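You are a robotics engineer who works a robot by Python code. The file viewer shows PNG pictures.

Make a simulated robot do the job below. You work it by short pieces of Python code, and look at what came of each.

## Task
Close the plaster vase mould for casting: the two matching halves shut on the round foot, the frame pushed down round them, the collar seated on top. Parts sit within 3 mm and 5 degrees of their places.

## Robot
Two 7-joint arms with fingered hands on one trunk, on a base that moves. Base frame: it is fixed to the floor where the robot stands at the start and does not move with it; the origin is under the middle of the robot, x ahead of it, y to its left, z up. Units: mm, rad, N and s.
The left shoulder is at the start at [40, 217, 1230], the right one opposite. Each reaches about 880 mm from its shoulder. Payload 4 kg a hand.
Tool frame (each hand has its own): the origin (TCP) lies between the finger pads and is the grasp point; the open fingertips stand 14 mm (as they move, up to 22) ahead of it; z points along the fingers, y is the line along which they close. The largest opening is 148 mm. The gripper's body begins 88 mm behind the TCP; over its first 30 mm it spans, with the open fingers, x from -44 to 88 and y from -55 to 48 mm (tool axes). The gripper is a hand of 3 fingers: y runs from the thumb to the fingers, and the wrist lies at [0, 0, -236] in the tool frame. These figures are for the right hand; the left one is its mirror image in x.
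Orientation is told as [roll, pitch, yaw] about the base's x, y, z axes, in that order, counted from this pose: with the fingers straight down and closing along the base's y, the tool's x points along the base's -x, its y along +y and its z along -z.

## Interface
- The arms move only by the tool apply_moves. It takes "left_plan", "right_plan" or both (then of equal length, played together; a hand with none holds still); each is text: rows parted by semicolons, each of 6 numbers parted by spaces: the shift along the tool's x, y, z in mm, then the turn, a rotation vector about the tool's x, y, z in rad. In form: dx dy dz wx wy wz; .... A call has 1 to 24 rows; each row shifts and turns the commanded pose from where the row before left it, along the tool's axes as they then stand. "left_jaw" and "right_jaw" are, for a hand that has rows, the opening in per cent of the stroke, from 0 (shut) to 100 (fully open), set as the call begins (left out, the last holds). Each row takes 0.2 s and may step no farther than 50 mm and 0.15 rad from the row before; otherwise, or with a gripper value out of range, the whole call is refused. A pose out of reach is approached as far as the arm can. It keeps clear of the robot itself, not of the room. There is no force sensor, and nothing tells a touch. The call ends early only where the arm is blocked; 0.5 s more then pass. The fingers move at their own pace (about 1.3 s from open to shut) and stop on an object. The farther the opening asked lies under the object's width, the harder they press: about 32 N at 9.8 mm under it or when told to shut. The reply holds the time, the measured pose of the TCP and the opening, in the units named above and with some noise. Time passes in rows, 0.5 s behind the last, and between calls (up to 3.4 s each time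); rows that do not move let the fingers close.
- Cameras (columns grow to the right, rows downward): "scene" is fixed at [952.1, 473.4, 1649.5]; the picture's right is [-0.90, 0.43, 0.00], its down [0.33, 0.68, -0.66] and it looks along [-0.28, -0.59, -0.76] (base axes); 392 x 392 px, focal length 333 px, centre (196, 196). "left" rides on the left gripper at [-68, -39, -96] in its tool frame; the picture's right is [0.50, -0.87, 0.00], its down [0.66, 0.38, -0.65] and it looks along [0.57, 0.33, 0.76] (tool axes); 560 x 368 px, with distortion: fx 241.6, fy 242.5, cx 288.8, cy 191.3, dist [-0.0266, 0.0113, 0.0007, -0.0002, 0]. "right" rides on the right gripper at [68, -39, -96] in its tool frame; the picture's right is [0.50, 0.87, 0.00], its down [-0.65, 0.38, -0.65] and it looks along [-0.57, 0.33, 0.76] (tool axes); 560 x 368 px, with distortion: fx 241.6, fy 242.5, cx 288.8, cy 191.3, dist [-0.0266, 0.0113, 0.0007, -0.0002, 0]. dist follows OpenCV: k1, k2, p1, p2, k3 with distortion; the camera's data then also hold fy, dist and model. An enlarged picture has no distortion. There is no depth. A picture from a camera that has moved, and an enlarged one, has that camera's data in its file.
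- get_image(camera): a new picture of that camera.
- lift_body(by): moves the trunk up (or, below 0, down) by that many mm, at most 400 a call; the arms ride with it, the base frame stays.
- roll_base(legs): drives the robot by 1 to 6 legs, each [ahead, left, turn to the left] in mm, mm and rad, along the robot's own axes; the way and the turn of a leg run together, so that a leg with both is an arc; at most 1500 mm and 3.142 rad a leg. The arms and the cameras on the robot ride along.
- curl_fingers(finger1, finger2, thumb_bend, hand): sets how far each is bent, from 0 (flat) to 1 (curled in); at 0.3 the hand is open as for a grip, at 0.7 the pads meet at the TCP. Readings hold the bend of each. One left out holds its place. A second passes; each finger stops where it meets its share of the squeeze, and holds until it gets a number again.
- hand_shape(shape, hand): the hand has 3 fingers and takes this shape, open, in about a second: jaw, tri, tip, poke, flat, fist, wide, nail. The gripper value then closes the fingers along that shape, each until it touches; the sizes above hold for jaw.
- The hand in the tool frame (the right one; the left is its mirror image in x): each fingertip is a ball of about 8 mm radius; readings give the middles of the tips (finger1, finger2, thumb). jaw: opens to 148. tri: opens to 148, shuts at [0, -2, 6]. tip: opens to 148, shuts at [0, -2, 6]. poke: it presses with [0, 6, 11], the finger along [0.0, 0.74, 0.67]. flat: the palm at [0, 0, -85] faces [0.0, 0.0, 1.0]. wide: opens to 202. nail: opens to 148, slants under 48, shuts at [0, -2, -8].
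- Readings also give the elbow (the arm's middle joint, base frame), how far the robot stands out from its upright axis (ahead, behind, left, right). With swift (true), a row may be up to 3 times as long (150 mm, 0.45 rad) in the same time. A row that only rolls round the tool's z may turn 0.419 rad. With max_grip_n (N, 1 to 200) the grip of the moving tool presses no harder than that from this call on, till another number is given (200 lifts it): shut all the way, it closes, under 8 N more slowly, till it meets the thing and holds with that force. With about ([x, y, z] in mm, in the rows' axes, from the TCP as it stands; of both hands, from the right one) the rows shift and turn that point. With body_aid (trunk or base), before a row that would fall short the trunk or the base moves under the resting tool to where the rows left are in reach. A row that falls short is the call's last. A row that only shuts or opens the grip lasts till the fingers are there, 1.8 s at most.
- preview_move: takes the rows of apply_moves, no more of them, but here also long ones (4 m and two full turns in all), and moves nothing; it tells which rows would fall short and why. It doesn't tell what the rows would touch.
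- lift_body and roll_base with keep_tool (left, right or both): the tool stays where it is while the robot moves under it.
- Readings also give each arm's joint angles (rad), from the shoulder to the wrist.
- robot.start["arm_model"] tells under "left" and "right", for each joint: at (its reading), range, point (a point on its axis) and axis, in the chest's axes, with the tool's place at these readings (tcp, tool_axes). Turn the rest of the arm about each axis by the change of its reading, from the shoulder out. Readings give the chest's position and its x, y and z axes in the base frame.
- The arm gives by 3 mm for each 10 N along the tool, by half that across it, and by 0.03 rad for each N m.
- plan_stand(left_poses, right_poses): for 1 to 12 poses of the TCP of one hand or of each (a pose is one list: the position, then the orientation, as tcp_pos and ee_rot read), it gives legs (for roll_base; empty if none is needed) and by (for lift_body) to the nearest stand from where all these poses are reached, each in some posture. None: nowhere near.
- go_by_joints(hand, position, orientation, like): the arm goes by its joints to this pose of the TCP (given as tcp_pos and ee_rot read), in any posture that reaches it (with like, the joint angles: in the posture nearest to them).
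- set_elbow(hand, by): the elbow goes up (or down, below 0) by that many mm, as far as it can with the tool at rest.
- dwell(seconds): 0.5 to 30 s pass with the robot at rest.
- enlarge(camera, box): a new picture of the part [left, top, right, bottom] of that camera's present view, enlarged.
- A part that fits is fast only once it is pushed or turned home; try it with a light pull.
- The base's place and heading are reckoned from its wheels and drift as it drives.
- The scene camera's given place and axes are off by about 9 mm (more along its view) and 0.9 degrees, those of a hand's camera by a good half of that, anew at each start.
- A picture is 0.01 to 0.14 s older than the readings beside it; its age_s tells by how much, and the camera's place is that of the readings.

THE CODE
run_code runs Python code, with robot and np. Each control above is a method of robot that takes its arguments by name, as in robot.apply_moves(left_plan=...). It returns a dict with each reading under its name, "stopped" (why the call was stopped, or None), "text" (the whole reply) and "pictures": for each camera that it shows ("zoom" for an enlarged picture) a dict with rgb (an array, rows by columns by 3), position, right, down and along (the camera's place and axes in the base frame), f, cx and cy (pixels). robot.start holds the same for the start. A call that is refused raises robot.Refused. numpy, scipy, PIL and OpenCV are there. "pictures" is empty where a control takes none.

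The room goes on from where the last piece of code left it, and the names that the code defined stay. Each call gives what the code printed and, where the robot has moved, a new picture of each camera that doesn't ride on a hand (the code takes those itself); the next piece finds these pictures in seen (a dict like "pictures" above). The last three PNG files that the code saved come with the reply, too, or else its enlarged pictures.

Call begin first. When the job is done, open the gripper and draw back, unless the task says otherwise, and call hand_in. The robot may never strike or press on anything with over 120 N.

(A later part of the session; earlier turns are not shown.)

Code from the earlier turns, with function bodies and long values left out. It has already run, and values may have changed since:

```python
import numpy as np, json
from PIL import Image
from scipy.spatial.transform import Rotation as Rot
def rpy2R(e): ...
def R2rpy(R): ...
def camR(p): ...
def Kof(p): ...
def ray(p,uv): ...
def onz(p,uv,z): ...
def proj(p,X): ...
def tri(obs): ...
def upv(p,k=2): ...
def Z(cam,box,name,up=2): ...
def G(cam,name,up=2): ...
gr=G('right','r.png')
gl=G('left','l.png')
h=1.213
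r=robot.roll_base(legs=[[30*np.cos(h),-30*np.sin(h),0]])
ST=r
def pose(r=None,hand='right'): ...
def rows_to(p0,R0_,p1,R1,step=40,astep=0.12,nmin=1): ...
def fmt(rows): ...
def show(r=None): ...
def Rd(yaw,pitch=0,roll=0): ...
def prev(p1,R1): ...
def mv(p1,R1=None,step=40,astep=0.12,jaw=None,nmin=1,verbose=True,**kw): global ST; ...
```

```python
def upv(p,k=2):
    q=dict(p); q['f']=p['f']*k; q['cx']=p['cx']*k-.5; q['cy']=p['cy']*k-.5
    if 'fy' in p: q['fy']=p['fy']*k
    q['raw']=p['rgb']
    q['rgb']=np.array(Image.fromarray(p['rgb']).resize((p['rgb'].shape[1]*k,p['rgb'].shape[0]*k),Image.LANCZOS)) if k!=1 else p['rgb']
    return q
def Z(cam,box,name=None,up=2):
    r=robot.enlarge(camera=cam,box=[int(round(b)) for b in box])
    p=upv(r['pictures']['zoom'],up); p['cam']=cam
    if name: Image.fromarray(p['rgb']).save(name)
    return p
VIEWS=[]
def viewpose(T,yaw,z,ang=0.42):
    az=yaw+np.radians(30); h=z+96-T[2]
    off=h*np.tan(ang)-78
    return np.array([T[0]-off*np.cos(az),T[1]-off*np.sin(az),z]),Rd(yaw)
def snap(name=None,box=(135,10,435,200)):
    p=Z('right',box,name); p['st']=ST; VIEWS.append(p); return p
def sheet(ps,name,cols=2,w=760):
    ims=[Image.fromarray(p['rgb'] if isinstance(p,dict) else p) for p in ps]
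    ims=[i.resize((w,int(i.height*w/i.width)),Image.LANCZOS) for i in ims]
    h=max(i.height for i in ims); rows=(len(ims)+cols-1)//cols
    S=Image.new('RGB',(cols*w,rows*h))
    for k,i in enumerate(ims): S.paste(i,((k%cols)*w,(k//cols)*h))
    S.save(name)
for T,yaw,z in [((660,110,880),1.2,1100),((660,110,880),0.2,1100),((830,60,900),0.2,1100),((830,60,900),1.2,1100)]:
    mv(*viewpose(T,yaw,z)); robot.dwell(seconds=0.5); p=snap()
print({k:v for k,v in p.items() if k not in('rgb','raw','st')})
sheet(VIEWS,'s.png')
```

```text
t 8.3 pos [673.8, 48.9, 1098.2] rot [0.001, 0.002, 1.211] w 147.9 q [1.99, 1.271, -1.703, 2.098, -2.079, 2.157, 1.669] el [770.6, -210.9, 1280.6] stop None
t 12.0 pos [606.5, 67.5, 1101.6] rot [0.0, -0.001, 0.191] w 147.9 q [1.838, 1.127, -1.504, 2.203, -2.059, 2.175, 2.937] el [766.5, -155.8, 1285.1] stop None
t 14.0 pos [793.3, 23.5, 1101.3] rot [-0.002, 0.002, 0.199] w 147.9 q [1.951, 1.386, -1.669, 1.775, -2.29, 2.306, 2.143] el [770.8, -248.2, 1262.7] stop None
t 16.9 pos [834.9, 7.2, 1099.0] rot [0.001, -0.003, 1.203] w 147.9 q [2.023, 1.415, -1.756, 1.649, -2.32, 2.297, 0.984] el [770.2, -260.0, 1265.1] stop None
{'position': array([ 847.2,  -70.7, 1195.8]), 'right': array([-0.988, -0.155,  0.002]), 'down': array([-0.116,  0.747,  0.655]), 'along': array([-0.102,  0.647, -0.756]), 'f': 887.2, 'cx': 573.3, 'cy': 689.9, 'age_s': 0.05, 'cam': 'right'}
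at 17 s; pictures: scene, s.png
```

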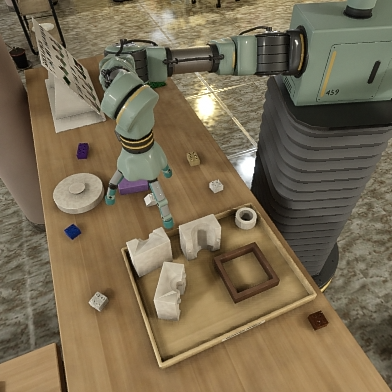

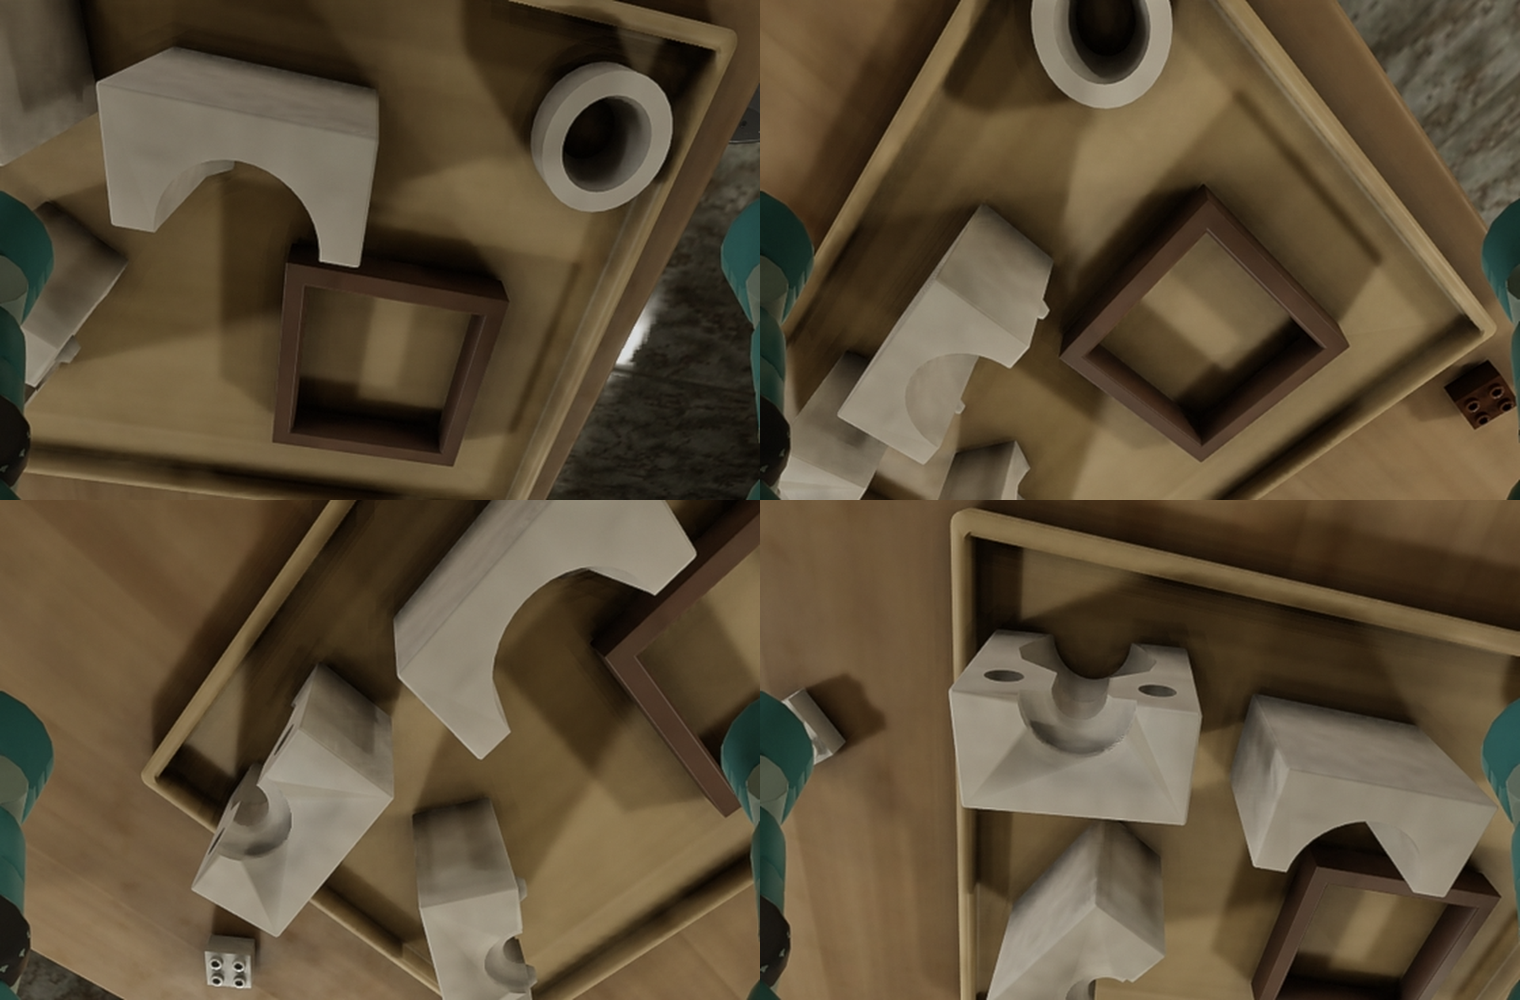

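```python
n0=len(VIEWS)
for T,yaw,z in [((850,80,900),2.0,1110),((850,80,900),2.8,1110),((830,70,900),3.6,1110),((800,50,900),4.3,1120),((680,80,880),3.4,1100),((660,100,880),2.3,1100)]:
    mv(*viewpose(T,yaw,z),astep=0.2 if False else 0.14); robot.dwell(seconds=0.5); p=snap()
sheet(VIEWS[n0:],'s.png')
```

```text
t 19.3 pos [900.0, 46.2, 1108.5] rot [-0.002, -0.004, 2.001] w 147.9 q [2.04, 1.241, -1.854, 1.246, -2.26, 2.203, 0.002] el [771.2, -204.9, 1293.8] stop None
t 21.6 pos [907.1, 89.7, 1110.7] rot [0.008, 0.006, 2.797] w 147.9 q [2.021, 1.091, -1.93, 1.051, -2.15, 2.117, -0.803] el [762.0, -151.1, 1307.1] stop None
t 23.8 pos [861.2, 121.4, 1109.3] rot [-0.006, 0.002, -2.68] w 147.9 q [2.044, 1.066, -1.96, 1.201, -2.066, 2.056, -1.407] el [758.1, -142.3, 1314.9] stop None
t 25.7 pos [794.2, 111.2, 1123.1] rot [-0.001, -0.002, -1.985] w 147.9 q [2.143, 1.114, -1.993, 1.506, -2.037, 2.075, -1.861] el [762.1, -167.5, 1322.3] stop None
t 28.2 pos [724.0, 124.2, 1098.2] rot [-0.001, -0.001, -2.887] w 147.9 q [2.012, 1.101, -1.843, 1.731, -2.042, 2.039, -0.679] el [762.1, -155.0, 1310.8] stop None
t 30.8 pos [721.2, 80.1, 1100.6] rot [-0.003, -0.002, 2.301] w 147.9 q [1.955, 1.225, -1.705, 1.88, -2.142, 2.168, 0.393] el [772.6, -195.3, 1283.8] stop None
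at 31 s; pictures: scene, s.png
```

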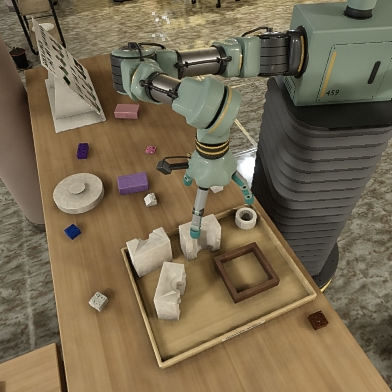

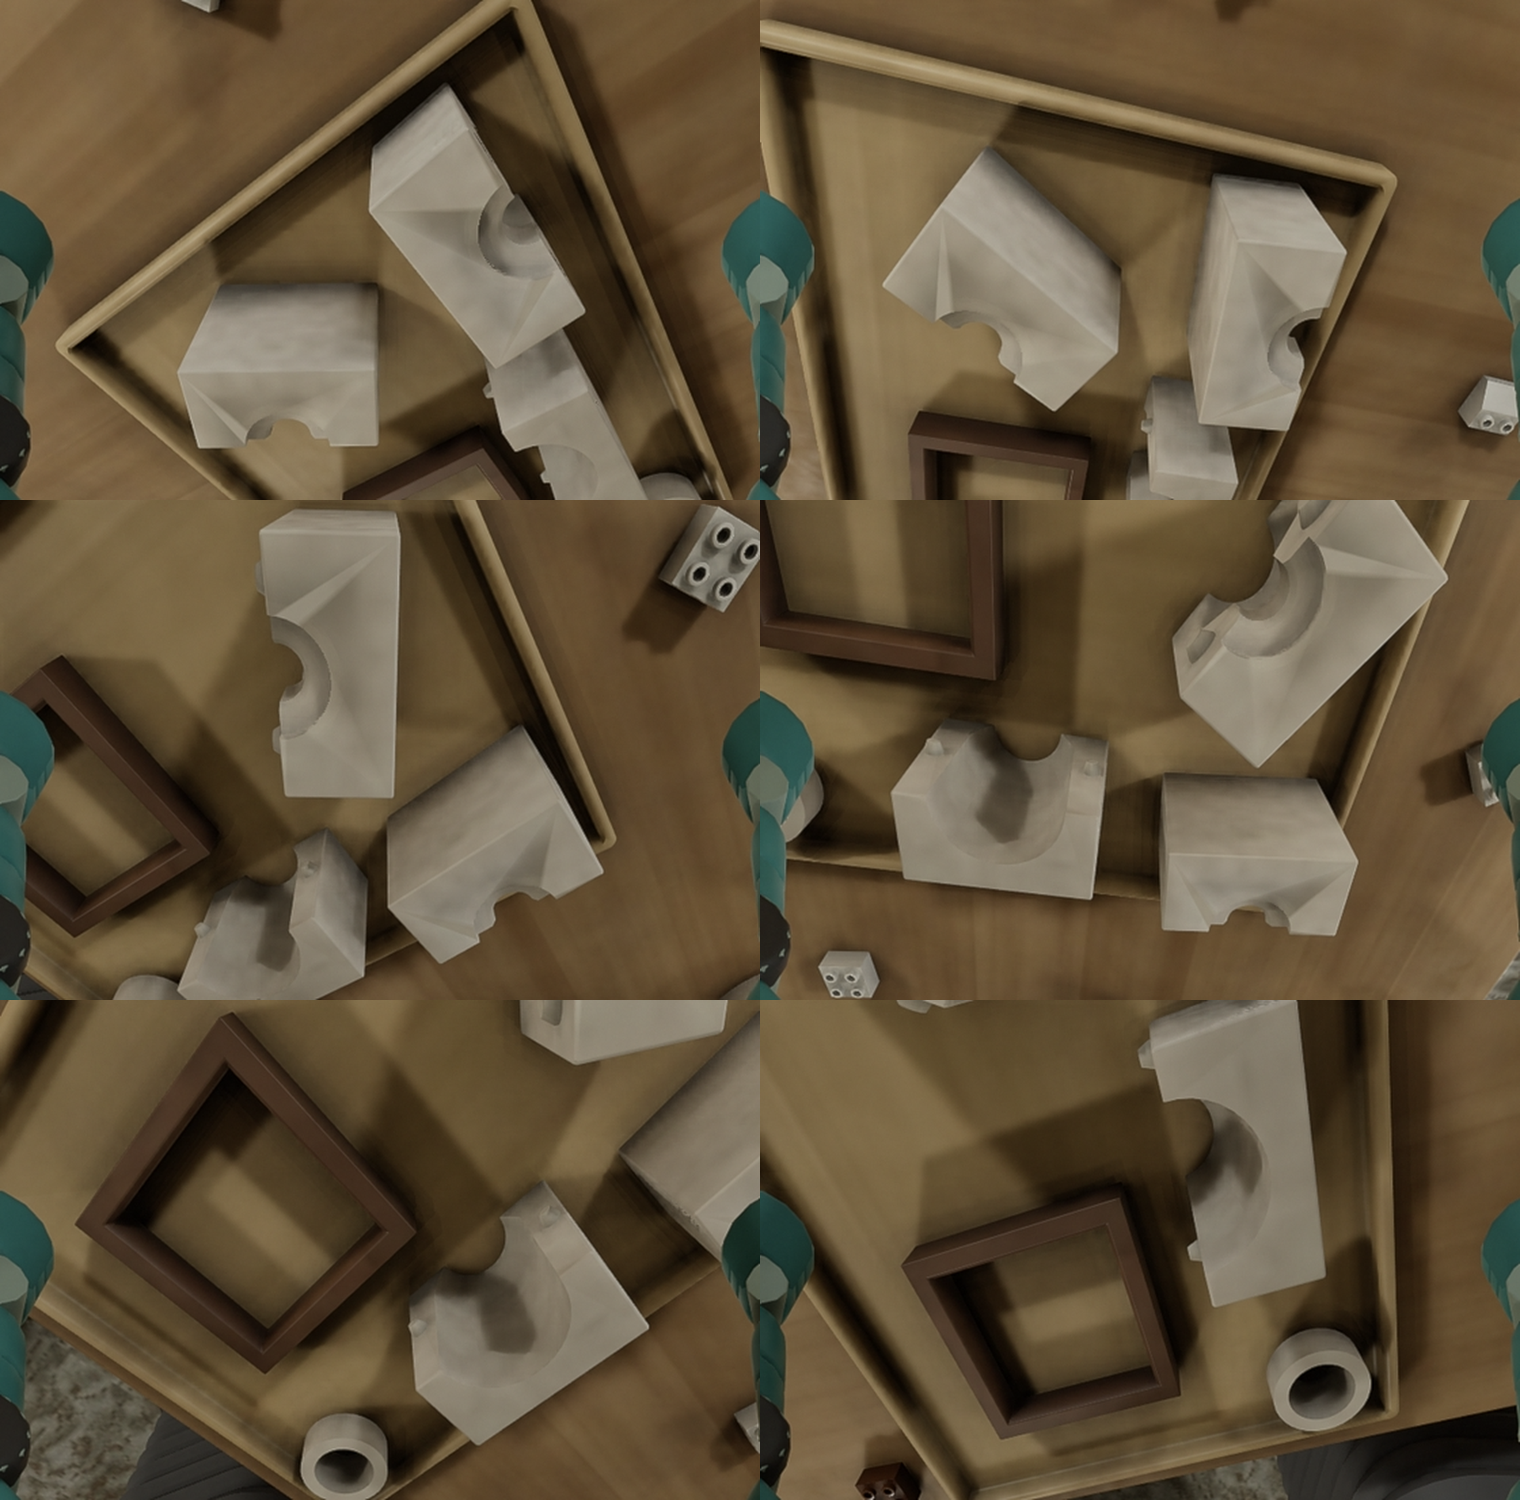

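```python
# nominal hand-eye from the data
def nominal_he(p):
    t,R=pose(p['st']); return R.T@(np.array(p['position'])-t), camR(p)@R   # cam pos in tool, rows=cam axes in tool
hes=[nominal_he(p) for p in VIEWS]
CP=np.mean([h[0] for h in hes],0); CR=Rot.from_matrix([h[1] for h in hes]).mean().as_matrix()
print(CP,np.std([h[0] for h in hes],0),CR,np.std([h[1] for h in hes],0))
def lookat(T,az,el,dist,up=0.33):
    # el: angle of the sight line from straight down
    d=np.array([np.cos(az)*np.sin(el),np.sin(az)*np.sin(el),-np.cos(el)])
    C=np.array(T)-d*dist; e=el+up
    al=np.array([np.cos(az)*np.sin(e),np.sin(az)*np.sin(e),-np.cos(e)])
    rt=np.array([-np.sin(az),np.cos(az),0]); dn=np.cross(al,rt)
    M=np.array([rt,dn,al]); R=M.T@CR
    return C-R@CP,R
for a in [((865,-10,910),1.57,0.85,260),((840,150,910),-0.6,0.85,260),((700,60,900),3.3,0.75,280)]:
    p,R=lookat(*a); print(p,R2rpy(R),'wrist',p-236*R[:,2]); prev(p,R)
```

```text
[ 67.684 -38.893 -96.339] [1.234 0.959 1.015] [[ 0.499  0.867 -0.   ]
 [-0.656  0.377 -0.654]
 [-0.567  0.326  0.757]] [[0.003 0.002 0.003]
 [0.002 0.003 0.001]
 [0.002 0.002 0.001]]
[ 865.013  -92.243 1030.746] [ 0.246 -0.401  0.997] wrist [ 864.885 -198.548 1241.448]
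every row is in reach
right fingertips at the last pose, as now bent (base frame): [[794.0, -126.0, 1007.0], [864.0, -16.0, 1062.0], [936.0, -126.0, 1007.0]]
[ 772.077  196.373 1030.746] [ 0.246 -0.401 -1.173] wrist [ 684.365  256.433 1241.448]
every row is in reach
right fingertips at the last pose, as now bent (base frame): [[783.0, 274.0, 1006.0], [834.0, 154.0, 1062.0], [703.0, 157.0, 1006.0]]
[ 782.354   73.235 1042.987] [ 0.189 -0.317  2.747] wrist [ 866.038   86.56  1263.249]
every row is in reach
right fingertips at the last pose, as now bent (base frame): [[829.0, 9.0, 1023.0], [704.0, 61.0, 1066.0], [806.0, 149.0, 1022.0]]
at 31 s; pictures: scene
```

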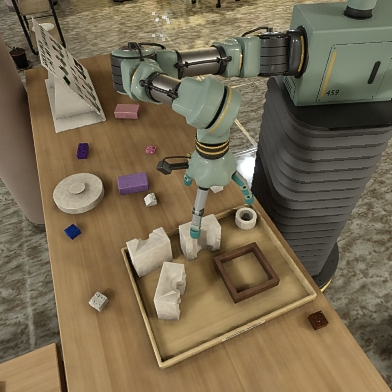

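```python
import time
t0=time.time()
ps=[robot.enlarge(camera='right',box=[135,10,435,200]) for i in range(6)]
print(time.time()-t0, ps[0].keys())
for q in ps: print(q['pictures']['zoom']['position'],q['pictures']['zoom']['along'],q.get('time_s'))
for i in range(4):
    r=robot.dwell(seconds=0.5); show(r)
ps=[robot.get_image(camera='right') for i in range(4)]
for q in ps: print(q['pictures']['right']['position'],q['pictures']['right']['along'],q.get('time_s'))
```

```text
2.2026748657226562 dict_keys(['stopped', 'text', '1.84 times; it has an f, cx and cy of its own', 'pictures'])
[ 794.9   56.1 1196.5] [-0.62   0.203 -0.758] None
[ 794.9   56.1 1196.5] [-0.62   0.203 -0.758] None
[ 794.9   56.1 1196.5] [-0.62   0.203 -0.758] None
[ 794.9   56.1 1196.5] [-0.62   0.203 -0.758] None
[ 794.9   56.1 1196.5] [-0.62   0.203 -0.758] None
[ 794.9   56.1 1196.5] [-0.62   0.203 -0.758] None
t 31.8 pos [721.2, 80.5, 1100.3] rot [-0.003, -0.002, 2.303] w 147.9 q [1.953, 1.225, -1.705, 1.878, -2.142, 2.168, 0.391] el [772.6, -195.3, 1283.8] stop None
t 32.3 pos [721.2, 80.5, 1100.3] rot [-0.003, -0.002, 2.303] w 147.9 q [1.953, 1.223, -1.705, 1.878, -2.142, 2.168, 0.391] el [772.6, -195.3, 1283.8] stop None
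t 32.9 pos [721.2, 80.5, 1100.3] rot [-0.003, -0.002, 2.303] w 147.9 q [1.953, 1.225, -1.705, 1.878, -2.142, 2.168, 0.391] el [772.6, -195.3, 1283.8] stop None
t 33.4 pos [721.2, 80.5, 1100.3] rot [-0.003, -0.002, 2.303] w 147.9 q [1.953, 1.225, -1.705, 1.878, -2.142, 2.168, 0.391] el [772.6, -195.3, 1283.8] stop None
[ 794.8   56.2 1196.6] [-0.62   0.203 -0.758] None
[ 794.8   56.2 1196.6] [-0.62   0.203 -0.758] None
[ 794.8   56.2 1196.6] [-0.62   0.203 -0.758] None
[ 794.8   56.2 1196.6] [-0.62   0.203 -0.758] None
at 33 s; pictures: scene, 069_zoom.png, 070_zoom.png, 071_zoom.png
```

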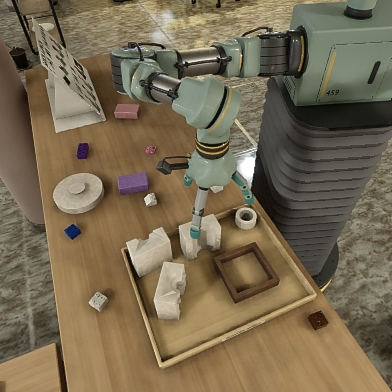

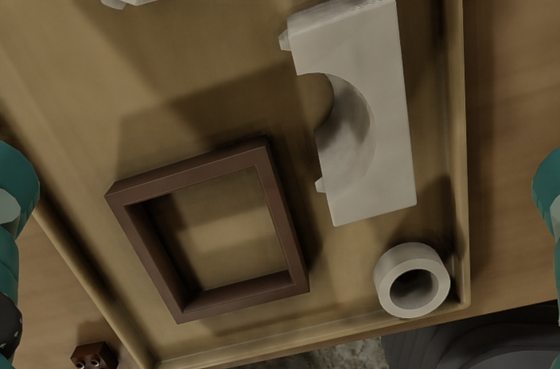

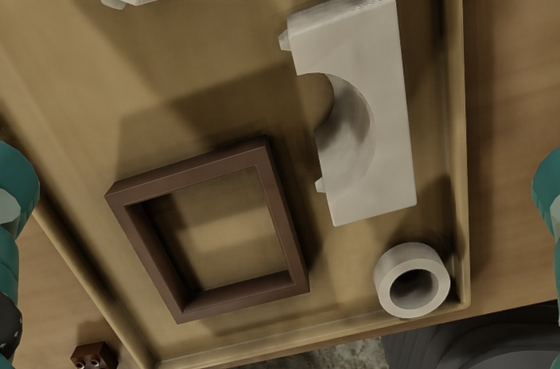

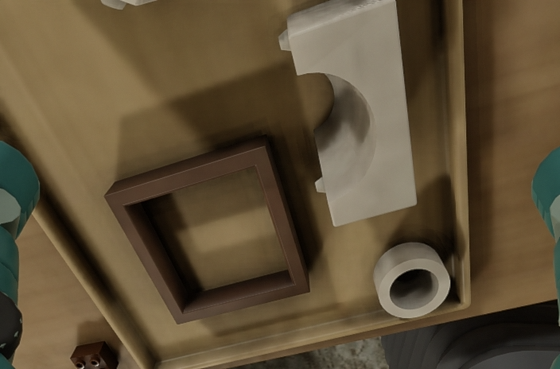

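```python
def settle(s=0.5):
    global ST
    ST=robot.dwell(seconds=s); return ST
settle()
n0=len(VIEWS)
mv([800,-60,1090],Rd(1.2),astep=.14)
mv(*lookat((865,-10,910),1.57,0.85,270),astep=.14); settle(); snap()
mv([820,0,1090],Rd(1.9),astep=.14)
mv(*lookat((700,60,900),3.3,0.75,290),astep=.14); settle(); snap()
mv([780,130,1090],Rd(4.0),astep=.14)
mv(*lookat((840,150,910),-0.75,0.85,270),astep=.14); settle(); snap()
mv([780,130,1090],Rd(4.0),astep=.14)
mv(*lookat((840,60,910),4.2,0.7,290),astep=.14); settle(); snap()
sheet(VIEWS[n0:],'s.png')
for p in VIEWS[n0:]: print(nominal_he(p)[0])
```

```text
t 36.0 pos [797.8, -59.7, 1090.1] rot [0.002, 0.006, 1.198] w 147.9 q [1.974, 1.609, -1.632, 1.916, -2.402, 2.436, 0.979] el [758.3, -323.5, 1236.7] stop None
t 38.1 pos [867.0, -99.6, 1037.3] rot [0.242, -0.406, 0.998] w 147.9 q [2.183, 1.979, -1.82, 1.794, -2.084, 1.833, 1.011] el [702.8, -419.8, 1155.5] stop None
t 40.4 pos [819.9, 0.2, 1090.4] rot [0.001, 0.001, 1.904] w 147.9 q [1.99, 1.45, -1.737, 1.738, -2.3, 2.269, 0.358] el [769.3, -273.3, 1262.5] stop None
t 43.1 pos [790.3, 73.8, 1050.4] rot [0.185, -0.317, 2.751] w 147.9 q [1.868, 1.197, -1.874, 1.319, -1.847, 2.11, -0.586] el [771.9, -181.2, 1272.0] stop None
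t 46.4 pos [777.7, 131.5, 1089.8] rot [-0.004, -0.004, -2.289] w 147.9 q [2.025, 1.091, -1.93, 1.536, -2.019, 1.984, -1.449] el [763.3, -152.3, 1310.5] stop None
t 48.7 pos [775.1, 209.1, 1038.6] rot [0.25, -0.408, -1.318] w 147.9 q [1.923, 0.6, -2.241, 1.21, -2.084, 1.983, -2.398] el [688.7, 4.6, 1322.8] stop None
t 51.3 pos [779.2, 130.1, 1087.5] rot [-0.006, 0.003, -2.287] w 147.9 q [2.035, 1.098, -1.948, 1.545, -2.011, 1.963, -1.44] el [761.7, -154.9, 1309.0] stop None
t 53.3 pos [878.7, 134.2, 1066.7] rot [0.156, -0.262, -2.609] w 147.9 q [1.782, 0.635, -2.274, 0.295, -1.944, 2.372, -2.21] el [699.4, 6.5, 1279.3] stop None
[ 67.825 -39.074 -95.511]
[ 67.876 -39.838 -94.994]
[ 68.552 -39.926 -95.143]
[ 68.588 -39.506 -95.599]
at 54 s; pictures: scene, s.png
```

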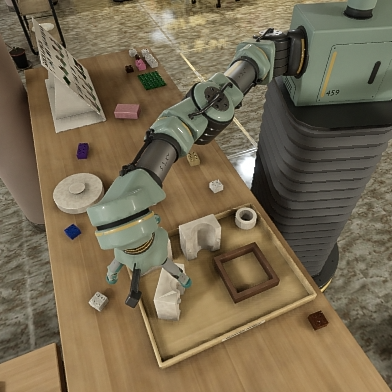

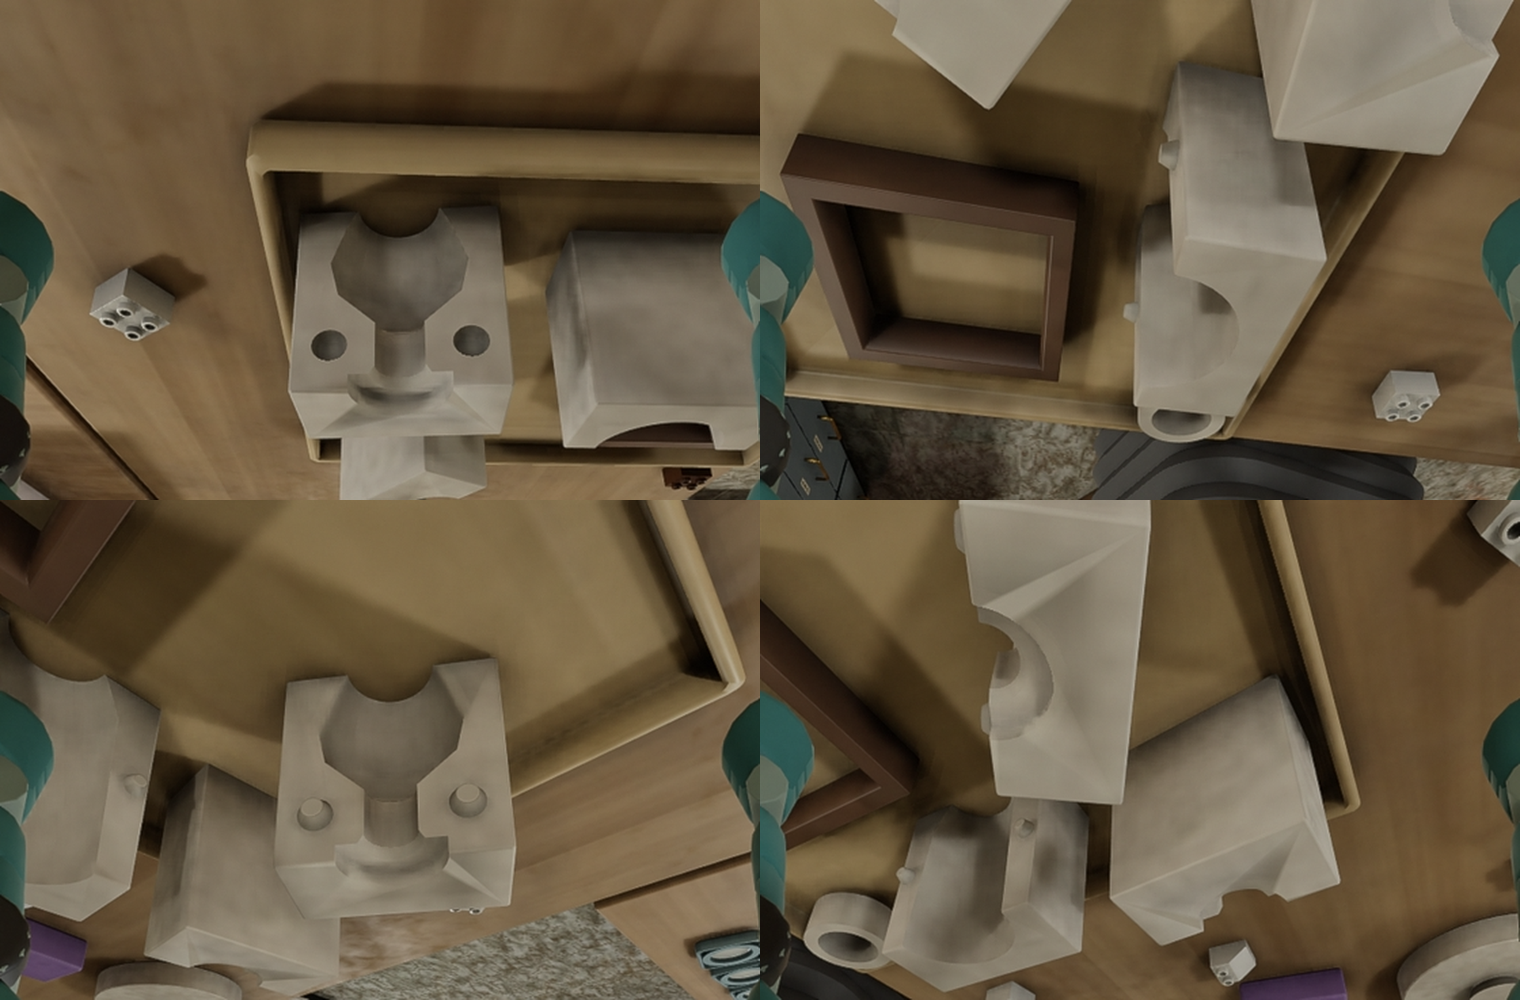

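```python
from scipy.optimize import least_squares
OBS={0:dict(C1=(98,84),C2=(378,138),C3=(358,267),C4=(113,225),F4=(287,262),F1=(508,301),F2=(452,466),F3=(273,441)),
1:dict(C2=(178,283),C3=(253,368),C4=(162,464),C1=(78,415),F1=(445,200),F2=(589,347),F3=(441,462),F4=(300,355)),
2:dict(C1=(398,175),C4=(481,259),C3=(696,53),A3=(392,296),A4=(277,436),A1=(192,389)),
3:dict(A1=(191,190),A2=(441,213),A3=(424,325),A4=(201,306),C1=(528,270),C2=(733,304),C3=(684,397),C4=(495,366)),
4:dict(B4=(178,372),B1=(378,373),B2=(378,445),B3=(198,447),A4=(370,210),A3=(499,368),A2=(585,311)),
5:dict(B4=(185,211),B1=(357,352),B2=(294,410),B3=(123,285),A4=(479,243),A1=(585,253),A2=(527,430),A3=(440,423)),
6:dict(B3=(260,32),B4=(400,35),B1=(394,297),B2=(285,296),A4=(551,286),A1=(603,371),A2=(441,463),A3=(388,401)),
7:dict(B4=(687,77),B1=(498,267),B2=(421,196),A3=(409,354),A4=(597,361),A1=(574,435),A2=(402,429),C3=(132,293),C2=(145,379),C1=(331,399),F4=(236,179)),
8:dict(F2=(76,224),F1=(265,374),F4=(416,231),C2=(478,445),C1=(648,326)),
9:dict(F2=(142,265),F1=(242,439),F4=(417,396),F3=(357,198),C3=(454,306),C2=(565,277)),
10:dict(A1=(290,392),A2=(513,384),A3=(500,434),A4=(308,438)),
11:dict(F3=(21,173),F4=(315,220),F1=(299,380),F2=(90,358),B2=(228,108),A3=(515,137),A2=(681,154),C1=(565,259)),
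12:dict(B2=(276,364),B3=(516,349),B4=(511,404),B1=(305,418)),
13:dict(B2=(237,295),B1=(361,304),A3=(351,397),A2=(403,445),A1=(579,383))}
k=1120/760
OB=[(v,n,np.array(uv)*k) for v in OBS for n,uv in OBS[v].items()]
names=sorted({n for _,n,_ in OB})
X0={n:tri([(VIEWS[v],uv) for v,m,uv in OB if m==n])[0] for n in names}
def corr(p,he,dv=None):
    M=camR(p); q={kk:p[kk] for kk in p}
    pos=np.array(p['position'],float)+M.T@he[:3]; M2=Rot.from_rotvec(he[3:6]).as_matrix()@M
    if dv is not None:
        pos=pos+dv[:3]; M2=M2@Rot.from_rotvec(dv[3:]).as_matrix().T
    q['position']=pos; q['right'],q['down'],q['along']=M2
    if len(he)>6: q['f']=p['f']*(1+he[6])
    return q
def pj(p,X):
    c=(np.atleast_2d(X)-p['position'])@np.array([p['right'],p['down'],p['along']]).T
    return np.c_[p['f']*c[:,0]/c[:,2]+p['cx'],p['f']*c[:,1]/c[:,2]+p['cy']]
def res(x,free):
    he=x[:6]; X=dict(zip(names,x[6:6+3*len(names)].reshape(-1,3))); dv=x[6+3*len(names):].reshape(-1,6)
    cs=[corr(VIEWS[v],he,dv[v] if free else None) for v in range(14)]
    r=[(pj(cs[v],X[n])[0]-uv)/1.5 for v,n,uv in OB]
    return np.r_[np.ravel(r),(dv/[.6,.6,.6,.002,.002,.002]).ravel()]
x0=np.r_[np.zeros(6),np.ravel([X0[n] for n in names]),np.zeros(14*6)]
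for free in (0,1):
    s=least_squares(res,x0,args=(free,),loss='soft_l1',x_scale='jac')
    rr=s.fun[:2*len(OB)]*1.5
    print('rms',np.sqrt(np.mean(rr**2)),'he',s.x[:3],s.x[3:6]*1000, 'sd',np.sqrt(np.diag(np.linalg.inv(s.jac.T@s.jac)))[:6])
X=dict(zip(names,s.x[6:6+3*len(names)].reshape(-1,3))); HE=s.x[:6].copy()
for n in names: print(n,X[n])
print(s.x[6+3*len(names):].reshape(-1,6)*[1,1,1,1000,1000,1000])
for o in 'ABCF': print(o,[round(np.linalg.norm(X[o+str(i+1)]-X[o+str((i+1)%4+1)]),1) for i in range(4)])
```

```text
rms 43.62391110396189 he [-1.878  1.915 -8.547] [ -3.857 -10.66   -5.778] sd [0.463 1.175 0.536 0.003 0.002 0.001]
rms 42.82579820669022 he [-2.012  2.135 -8.617] [ -2.822 -11.582  -3.543] sd [0.818 1.486 1.357 0.003 0.003 0.003]
A1 [908.063   4.345 964.781]
A2 [814.123  -2.135 964.294]
A3 [811.341  44.338 964.657]
A4 [905.119  50.655 964.567]
B1 [844.753  92.107 964.889]
B2 [806.418 118.504 964.645]
B3 [860.102 195.753 965.959]
B4 [897.732 169.59  965.095]
C1 [774.542  13.842 964.752]
C2 [680.616  15.648 964.002]
C3 [681.772  61.911 966.795]
C4 [775.322  59.559 966.264]
F1 [596.195  98.203 893.018]
F2 [600.008 218.63  893.271]
F3 [719.907 215.229 892.219]
F4 [716.114  94.883 891.826]
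[[ 0.468 -0.173 -0.138 -0.683 -0.381 -0.207]
 [-0.49   0.246 -0.433 -0.226  0.685  0.604]
 [ 0.191  0.287 -0.315  0.541 -0.231 -0.769]
 [-0.301  0.057 -0.055 -0.024  2.198  0.898]
 [ 0.14   0.305 -0.301  0.387 -0.7   -0.429]
 [ 0.263 -0.122  0.104 -0.376 -0.276  1.266]
 [ 0.036  0.826  0.177  0.634 -0.253 -3.394]
 [-0.042 -0.151  0.073  0.035  0.259 -0.118]
 [ 0.144 -0.326  0.08  -0.939 -0.725  0.015]
 [-0.121  0.387  0.346 16.067  0.205 42.844]
 [-0.131 -0.265 -0.483 -2.098  0.066  0.521]
 [ 0.058 -0.363  0.22  -0.939  0.367 -0.124]
 [-0.113 -0.462  0.52  -1.656 -0.423 -0.9  ]
 [-0.117  0.012  0.146 -0.669  0.378 -1.054]]
A [np.float64(94.2), np.float64(46.6), np.float64(94.0), np.float64(46.4)]
B [np.float64(46.5), np.float64(94.1), np.float64(45.8), np.float64(93.9)]
C [np.float64(93.9), np.float64(46.4), np.float64(93.6), np.float64(45.7)]
F [np.float64(120.5), np.float64(120.0), np.float64(120.4), np.float64(120.0)]
at 54 s; pictures: none, as the robot has not moved
```

```python
OBS[9]=dict(F3=(142,265),F2=(242,439),F1=(417,396),F4=(357,198),C3=(454,306),C2=(565,277))
OB=[(v,n,np.array(uv)*k) for v in OBS for n,uv in OBS[v].items()]
for free in (0,1):
    s=least_squares(res,x0,args=(free,),loss='soft_l1',x_scale='jac')
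    rr=s.fun[:2*len(OB)]*1.5
    print('rms',np.sqrt(np.mean(rr**2)),'he',s.x[:3],s.x[3:6]*1000, 'sd',np.sqrt(np.diag(np.linalg.inv(s.jac.T@s.jac)))[:6])
X=dict(zip(names,s.x[6:6+3*len(names)].reshape(-1,3))); HE=s.x[:6].copy()
DV=s.x[6+3*len(names):].reshape(-1,6)
for n in names: print(n,X[n])
print(DV*[1,1,1,1000,1000,1000])
print([(v,n,np.round(e,1)) for (v,n,_),e in zip(OB,rr.reshape(-1,2)) if np.linalg.norm(e)>4])
for i,v in enumerate((10,12,11)): Image.fromarray(VIEWS[v]['rgb']).save('v%d.png'%i)
```

```text
rms 4.158345336454273 he [-2.025  2.113 -8.595] [ -4.518 -11.199  -5.964] sd [0.461 1.163 0.529 0.002 0.002 0.001]
rms 3.4721197668752803 he [-1.567  1.79  -8.733] [ -2.411 -10.069  -4.757] sd [0.759 1.475 1.357 0.003 0.003 0.003]
A1 [908.063   4.099 964.425]
A2 [814.027  -2.209 963.96 ]
A3 [811.311  44.325 964.312]
A4 [905.196  50.463 964.208]
B1 [844.855  92.092 964.539]
B2 [806.508 118.604 964.317]
B3 [860.422 195.819 965.631]
B4 [898.035 169.557 964.784]
C1 [774.387  13.844 964.405]
C2 [680.093  15.782 964.01 ]
C3 [681.636  62.265 965.957]
C4 [775.287  59.673 965.788]
F1 [595.918  98.545 892.68 ]
F2 [599.623 218.946 893.088]
F3 [719.79  215.848 891.924]
F4 [716.248  95.333 891.732]
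[[ 0.387  0.012 -0.033 -0.038 -0.42   0.317]
 [-0.592  0.364 -0.374  0.069  0.693  1.283]
 [ 0.298  0.268 -0.411  0.443 -0.483 -0.827]
 [-0.302  0.132 -0.118  0.02   1.751  0.755]
 [ 0.17   0.342 -0.296  0.458 -0.779 -0.512]
 [ 0.26  -0.108  0.117 -0.349 -0.258  1.211]
 [-0.001  0.797  0.186  0.611 -0.15  -3.465]
 [-0.084 -0.151  0.131 -0.043  0.373 -0.371]
 [-0.032 -0.227  0.143 -0.616 -0.093  0.273]
 [ 0.136 -0.32   0.087 -0.405 -0.63   0.558]
 [-0.106 -0.306 -0.522 -2.386  0.001  0.48 ]
 [ 0.022 -0.119  0.305 -0.037  0.817  0.253]
 [-0.091 -0.451  0.534 -1.664 -0.445 -0.828]
 [-0.153  0.024  0.153 -0.61   0.476 -1.101]]
[(1, 'C2', array([-2.2, -7.6])), (1, 'C3', array([ 21.8, -30. ])), (3, 'A4', array([ 4.3, -0.1])), (3, 'C2', array([4.9, 2.1])), (4, 'B1', array([-4.4, -5.9])), (5, 'B4', array([-1.6, -6. ])), (6, 'A4', array([10. , 18.9])), (6, 'A3', array([1. , 8.1])), (9, 'F1', array([ 3.9, -1.7]))]
at 54 s; pictures: v0.png, v1.png, v2.png
```

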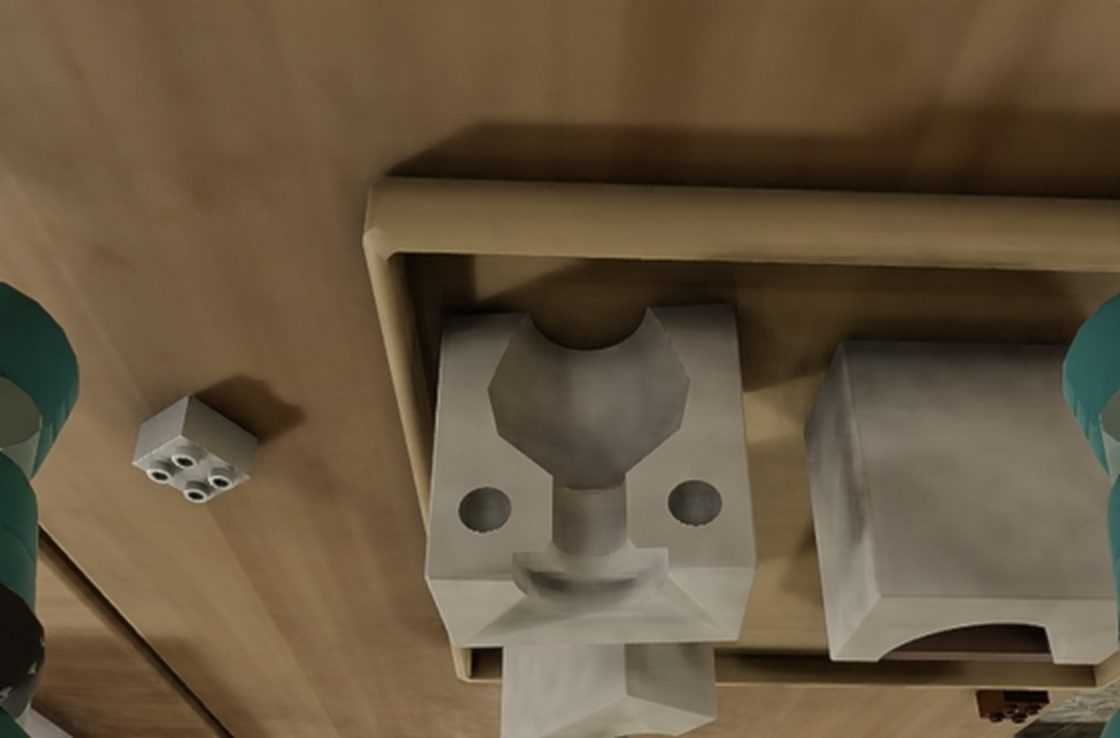

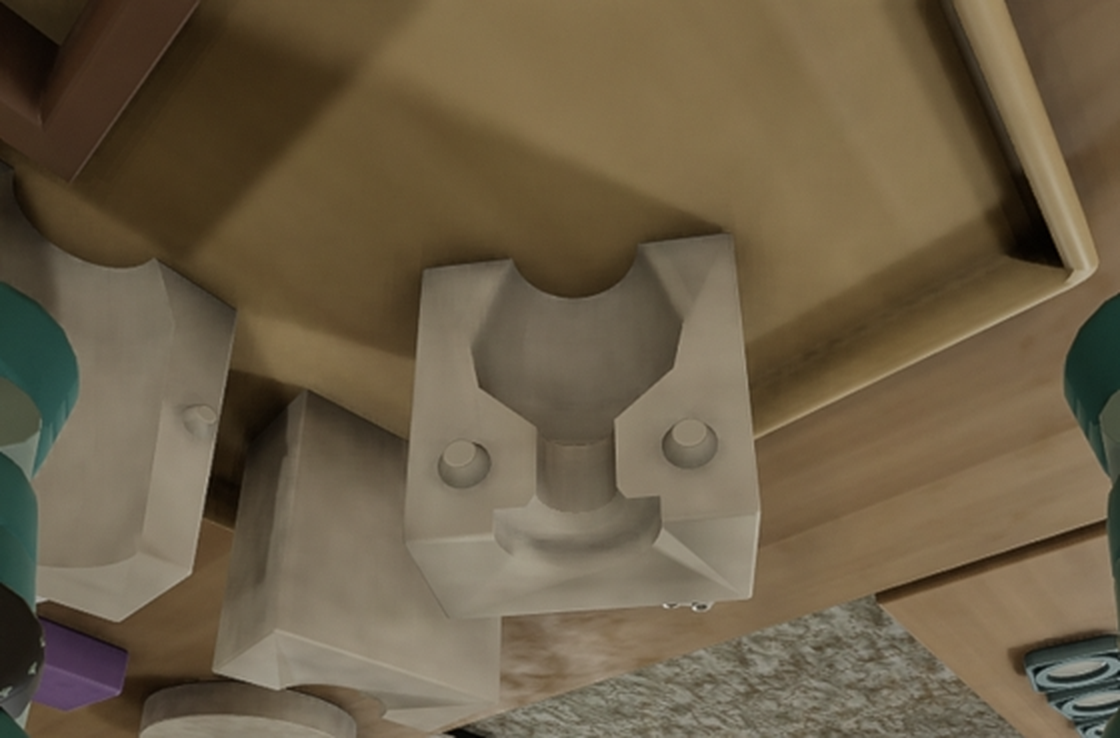

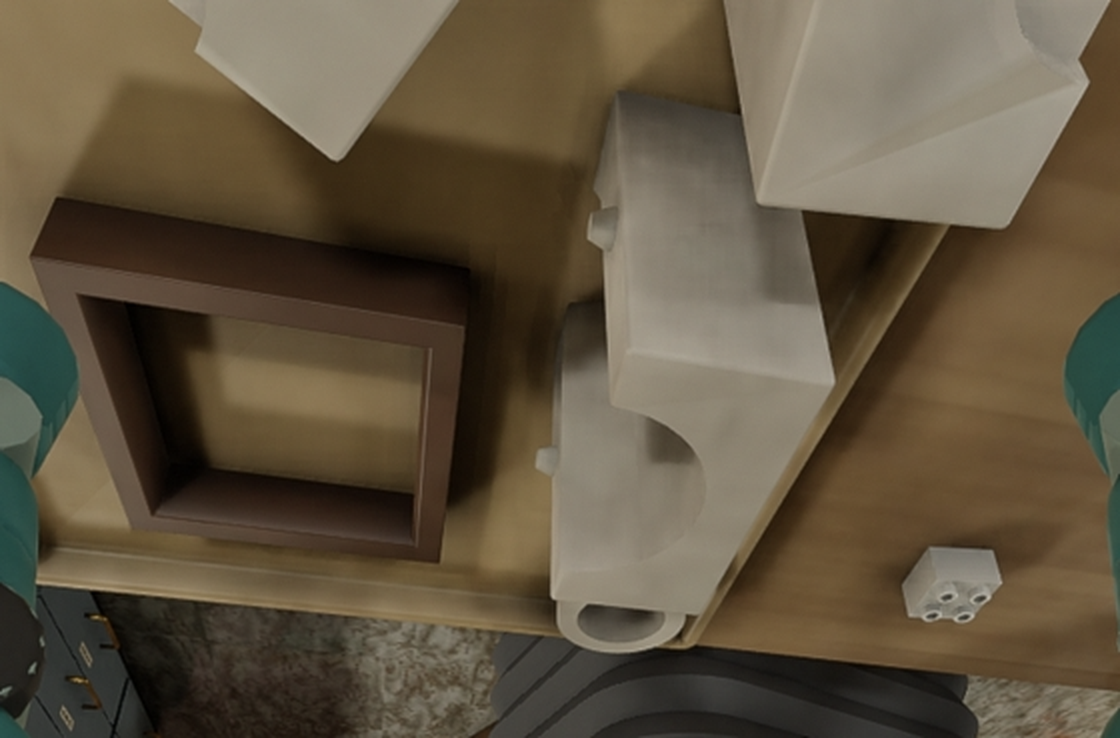

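```python
CV=[corr(VIEWS[v],HE,DV[v]) for v in range(14)]
def onplane(p,uv,P,n):
    o,d=ray(p,uv); return o+d*((P-o)@n)/(d@n)
def facecoords(p,P1,P2,pts):
    u=P2-P1;u[2]=0;u/=np.linalg.norm(u);n=np.cross(u,[0,0,1]);m=(P1+P2)/2
    for kk,uv in pts.items():
        Y=onplane(p,uv,m,n); print('  ',kk,'u %.1f z %.1f'%((Y-m)@u,Y[2]))
print('A');facecoords(CV[10],X['A1'],X['A2'],dict(tl=(425,577),tr=(756,566),bl=(442,316),br=(736,304),nl=(527,313),nr=(650,307),s1=(485,510),s2=(695,502),s1l=(458,510),s1r=(511,510),cbl=(512,552),cbr=(668,548),nkl=(552,500),nkr=(627,498),wl=(488,388),wr=(690,382),nk0=(552,476)))
print('B');facecoords(CV[12],X['B2'],X['B3'],dict(tl=(405,540),tr=(761,512),bl=(424,269),br=(733,234),nl=(512,260),nr=(640,245),s1=(464,464),s2=(690,444),s1l=(438,464),s1r=(491,464),cbl=(494,509),cbr=(661,495),nkl=(537,470),nkr=(616,465)))
print('frame')
for uv in [(30,256),(466,324),(439,562),(132,528),(78,293),(432,349),(415,545),(152,515)]: print(onz(CV[11],uv,892.3))
facecoords(CV[11],X['F3'],X['F4'],dict(b1=(57,197),b2=(470,268)))
for i,v in enumerate((0,8,9)): Image.fromarray(VIEWS[v]['rgb']).save('v%d.png'%i)
```

```text
A
   tl u -47.5 z 964.3
   tr u 47.0 z 964.0
   bl u -48.0 z 865.8
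   br u 48.3 z 866.5
   nl u -19.8 z 866.2
   nr u 20.5 z 866.1
   s1 u -30.9 z 942.2
   s2 u 31.0 z 941.9
   s1l u -39.0 z 941.8
   s1r u -23.2 z 942.5
   cbl u -22.5 z 956.9
   cbr u 22.5 z 957.2
   nkl u -11.0 z 939.5
   nkr u 11.2 z 939.7
   wl u -31.7 z 896.6
   wr u 31.8 z 897.6
   nk0 u -11.1 z 930.9
B
   tl u -47.1 z 965.2
   tr u 47.0 z 965.0
   bl u -47.6 z 867.6
   br u 47.1 z 867.6
   nl u -19.8 z 868.0
   nr u 19.4 z 867.8
   s1 u -31.8 z 942.1
   s2 u 30.3 z 942.0
   s1l u -39.2 z 941.4
   s1r u -24.2 z 942.9
   cbl u -22.9 z 957.6
   cbr u 21.8 z 957.4
   nkl u -11.3 z 946.2
   nkr u 10.2 z 946.7
frame
[719.629 216.142 892.3  ]
[716.785  94.78  892.3  ]
[595.101  98.671 892.3  ]
[598.    219.747 892.3  ]
[709.141 206.73  892.3  ]
[705.738 104.646 892.3  ]
[605.153 108.748 892.3  ]
[607.682 209.968 892.3  ]
   b1 u -60.3 z 865.7
   b2 u 60.7 z 865.7
at 54 s; pictures: v0.png, v1.png, v2.png
```

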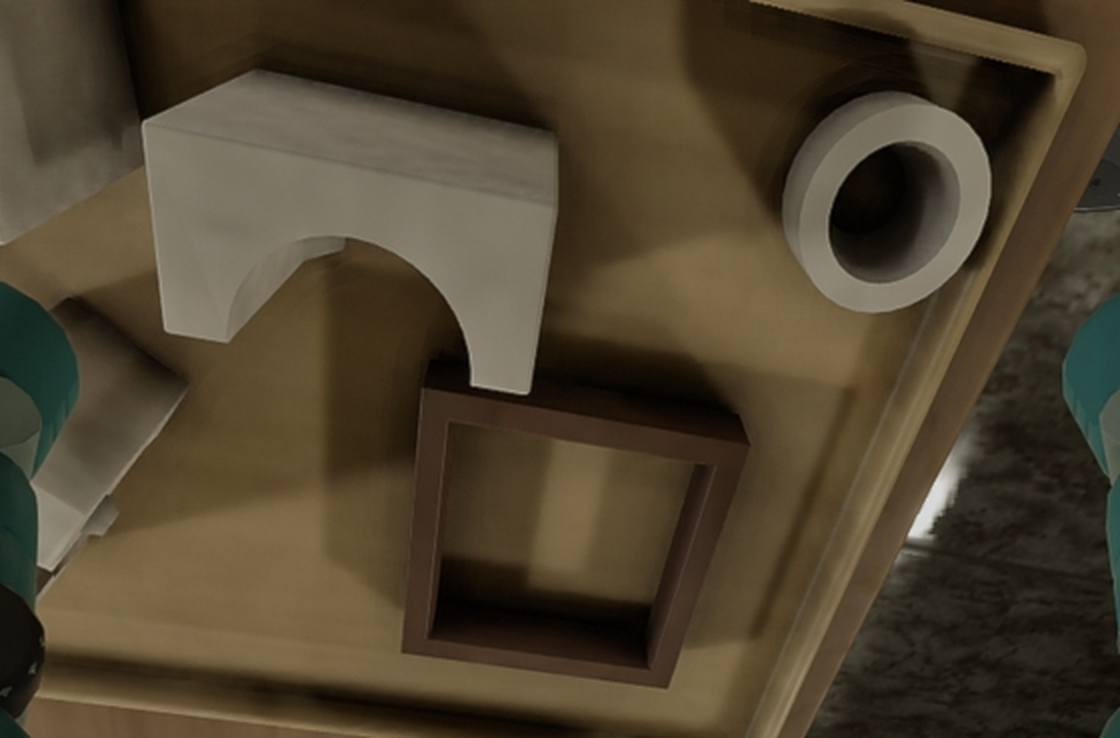

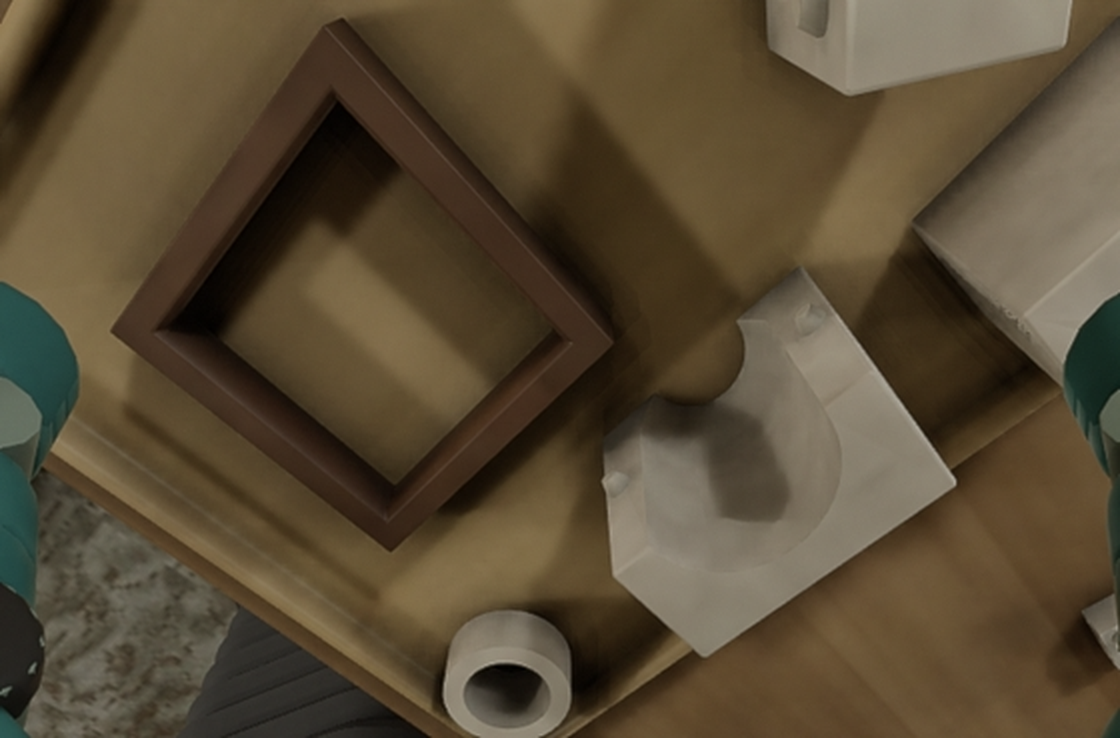

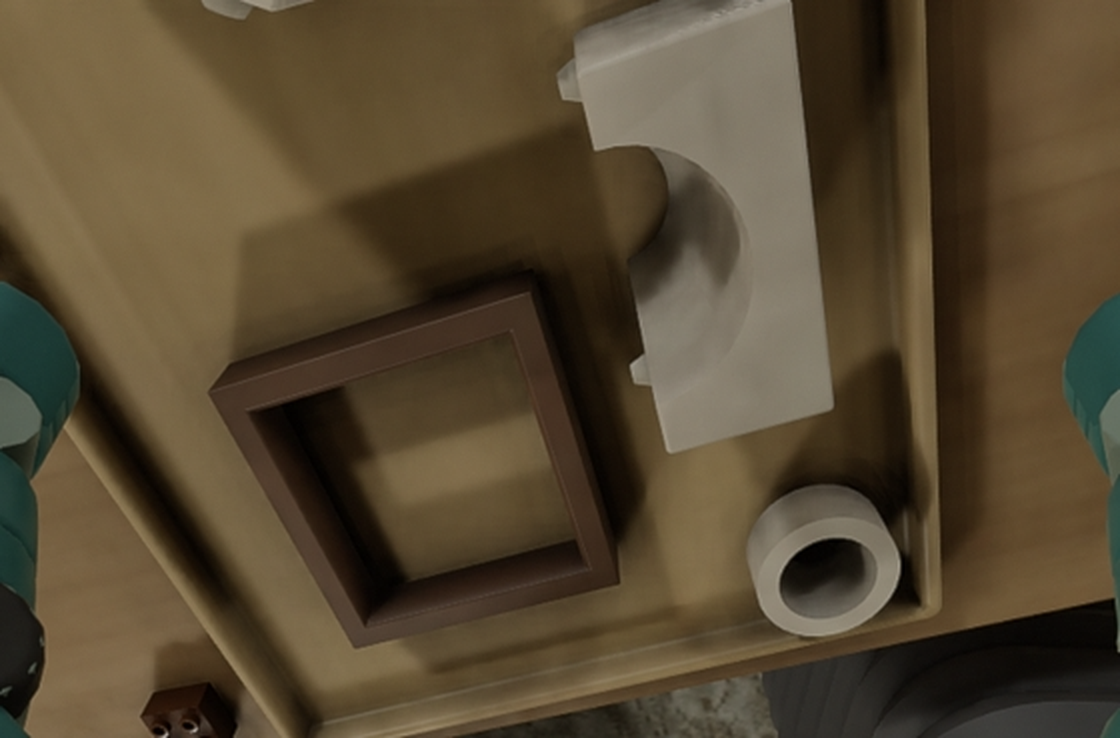

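```python
mv([830,60,1100],Rd(3.0),astep=.14)
n0=len(VIEWS)
FT=(980,-298,885)
for yaw,z in [(2.4,1060),(1.0,1040),(-0.4,1040)]:
    mv(*viewpose(FT,yaw,z,0.4),astep=.14); settle(); snap()
mv(*lookat(FT,0.3,1.05,250),astep=.14); settle(); snap()
sheet(VIEWS[n0:],'s.png')
```

```text
t 55.8 pos [828.7, 58.4, 1100.1] rot [-0.001, 0.003, 3.0] w 147.9 q [2.136, 1.272, -1.972, 1.562, -2.145, 2.115, -0.67] el [769.5, -219.9, 1293.0] stop None
t 59.7 pos [1014.3, -306.9, 1058.1] rot [0.001, 0.003, 2.399] w 147.9 q [1.873, 1.728, -1.496, 0.859, -2.691, 2.288, -1.351] el [743.7, -363.0, 1234.2] stop None
t 62.7 pos [978.8, -326.4, 1042.9] rot [0.004, 0.005, 0.996] w 147.9 q [1.929, 1.887, -1.576, 1.112, -2.663, 2.297, 0.141] el [715.5, -410.7, 1221.6] stop None
t 65.7 pos [952.9, -303.2, 1039.4] rot [0.003, 0.001, -0.399] w 147.9 q [2.131, 1.95, -1.67, 1.312, -2.852, 2.475, 1.541] el [705.9, -419.0, 1190.4] stop None
t 68.2 pos [885.5, -325.6, 985.0] rot [0.372, -0.571, -0.333] w 147.9 q [1.845, 2.543, -1.78, 2.107, -2.485, 1.248, 2.325] el [530.3, -546.0, 1157.3] stop None
at 69 s; pictures: scene, s.png
```

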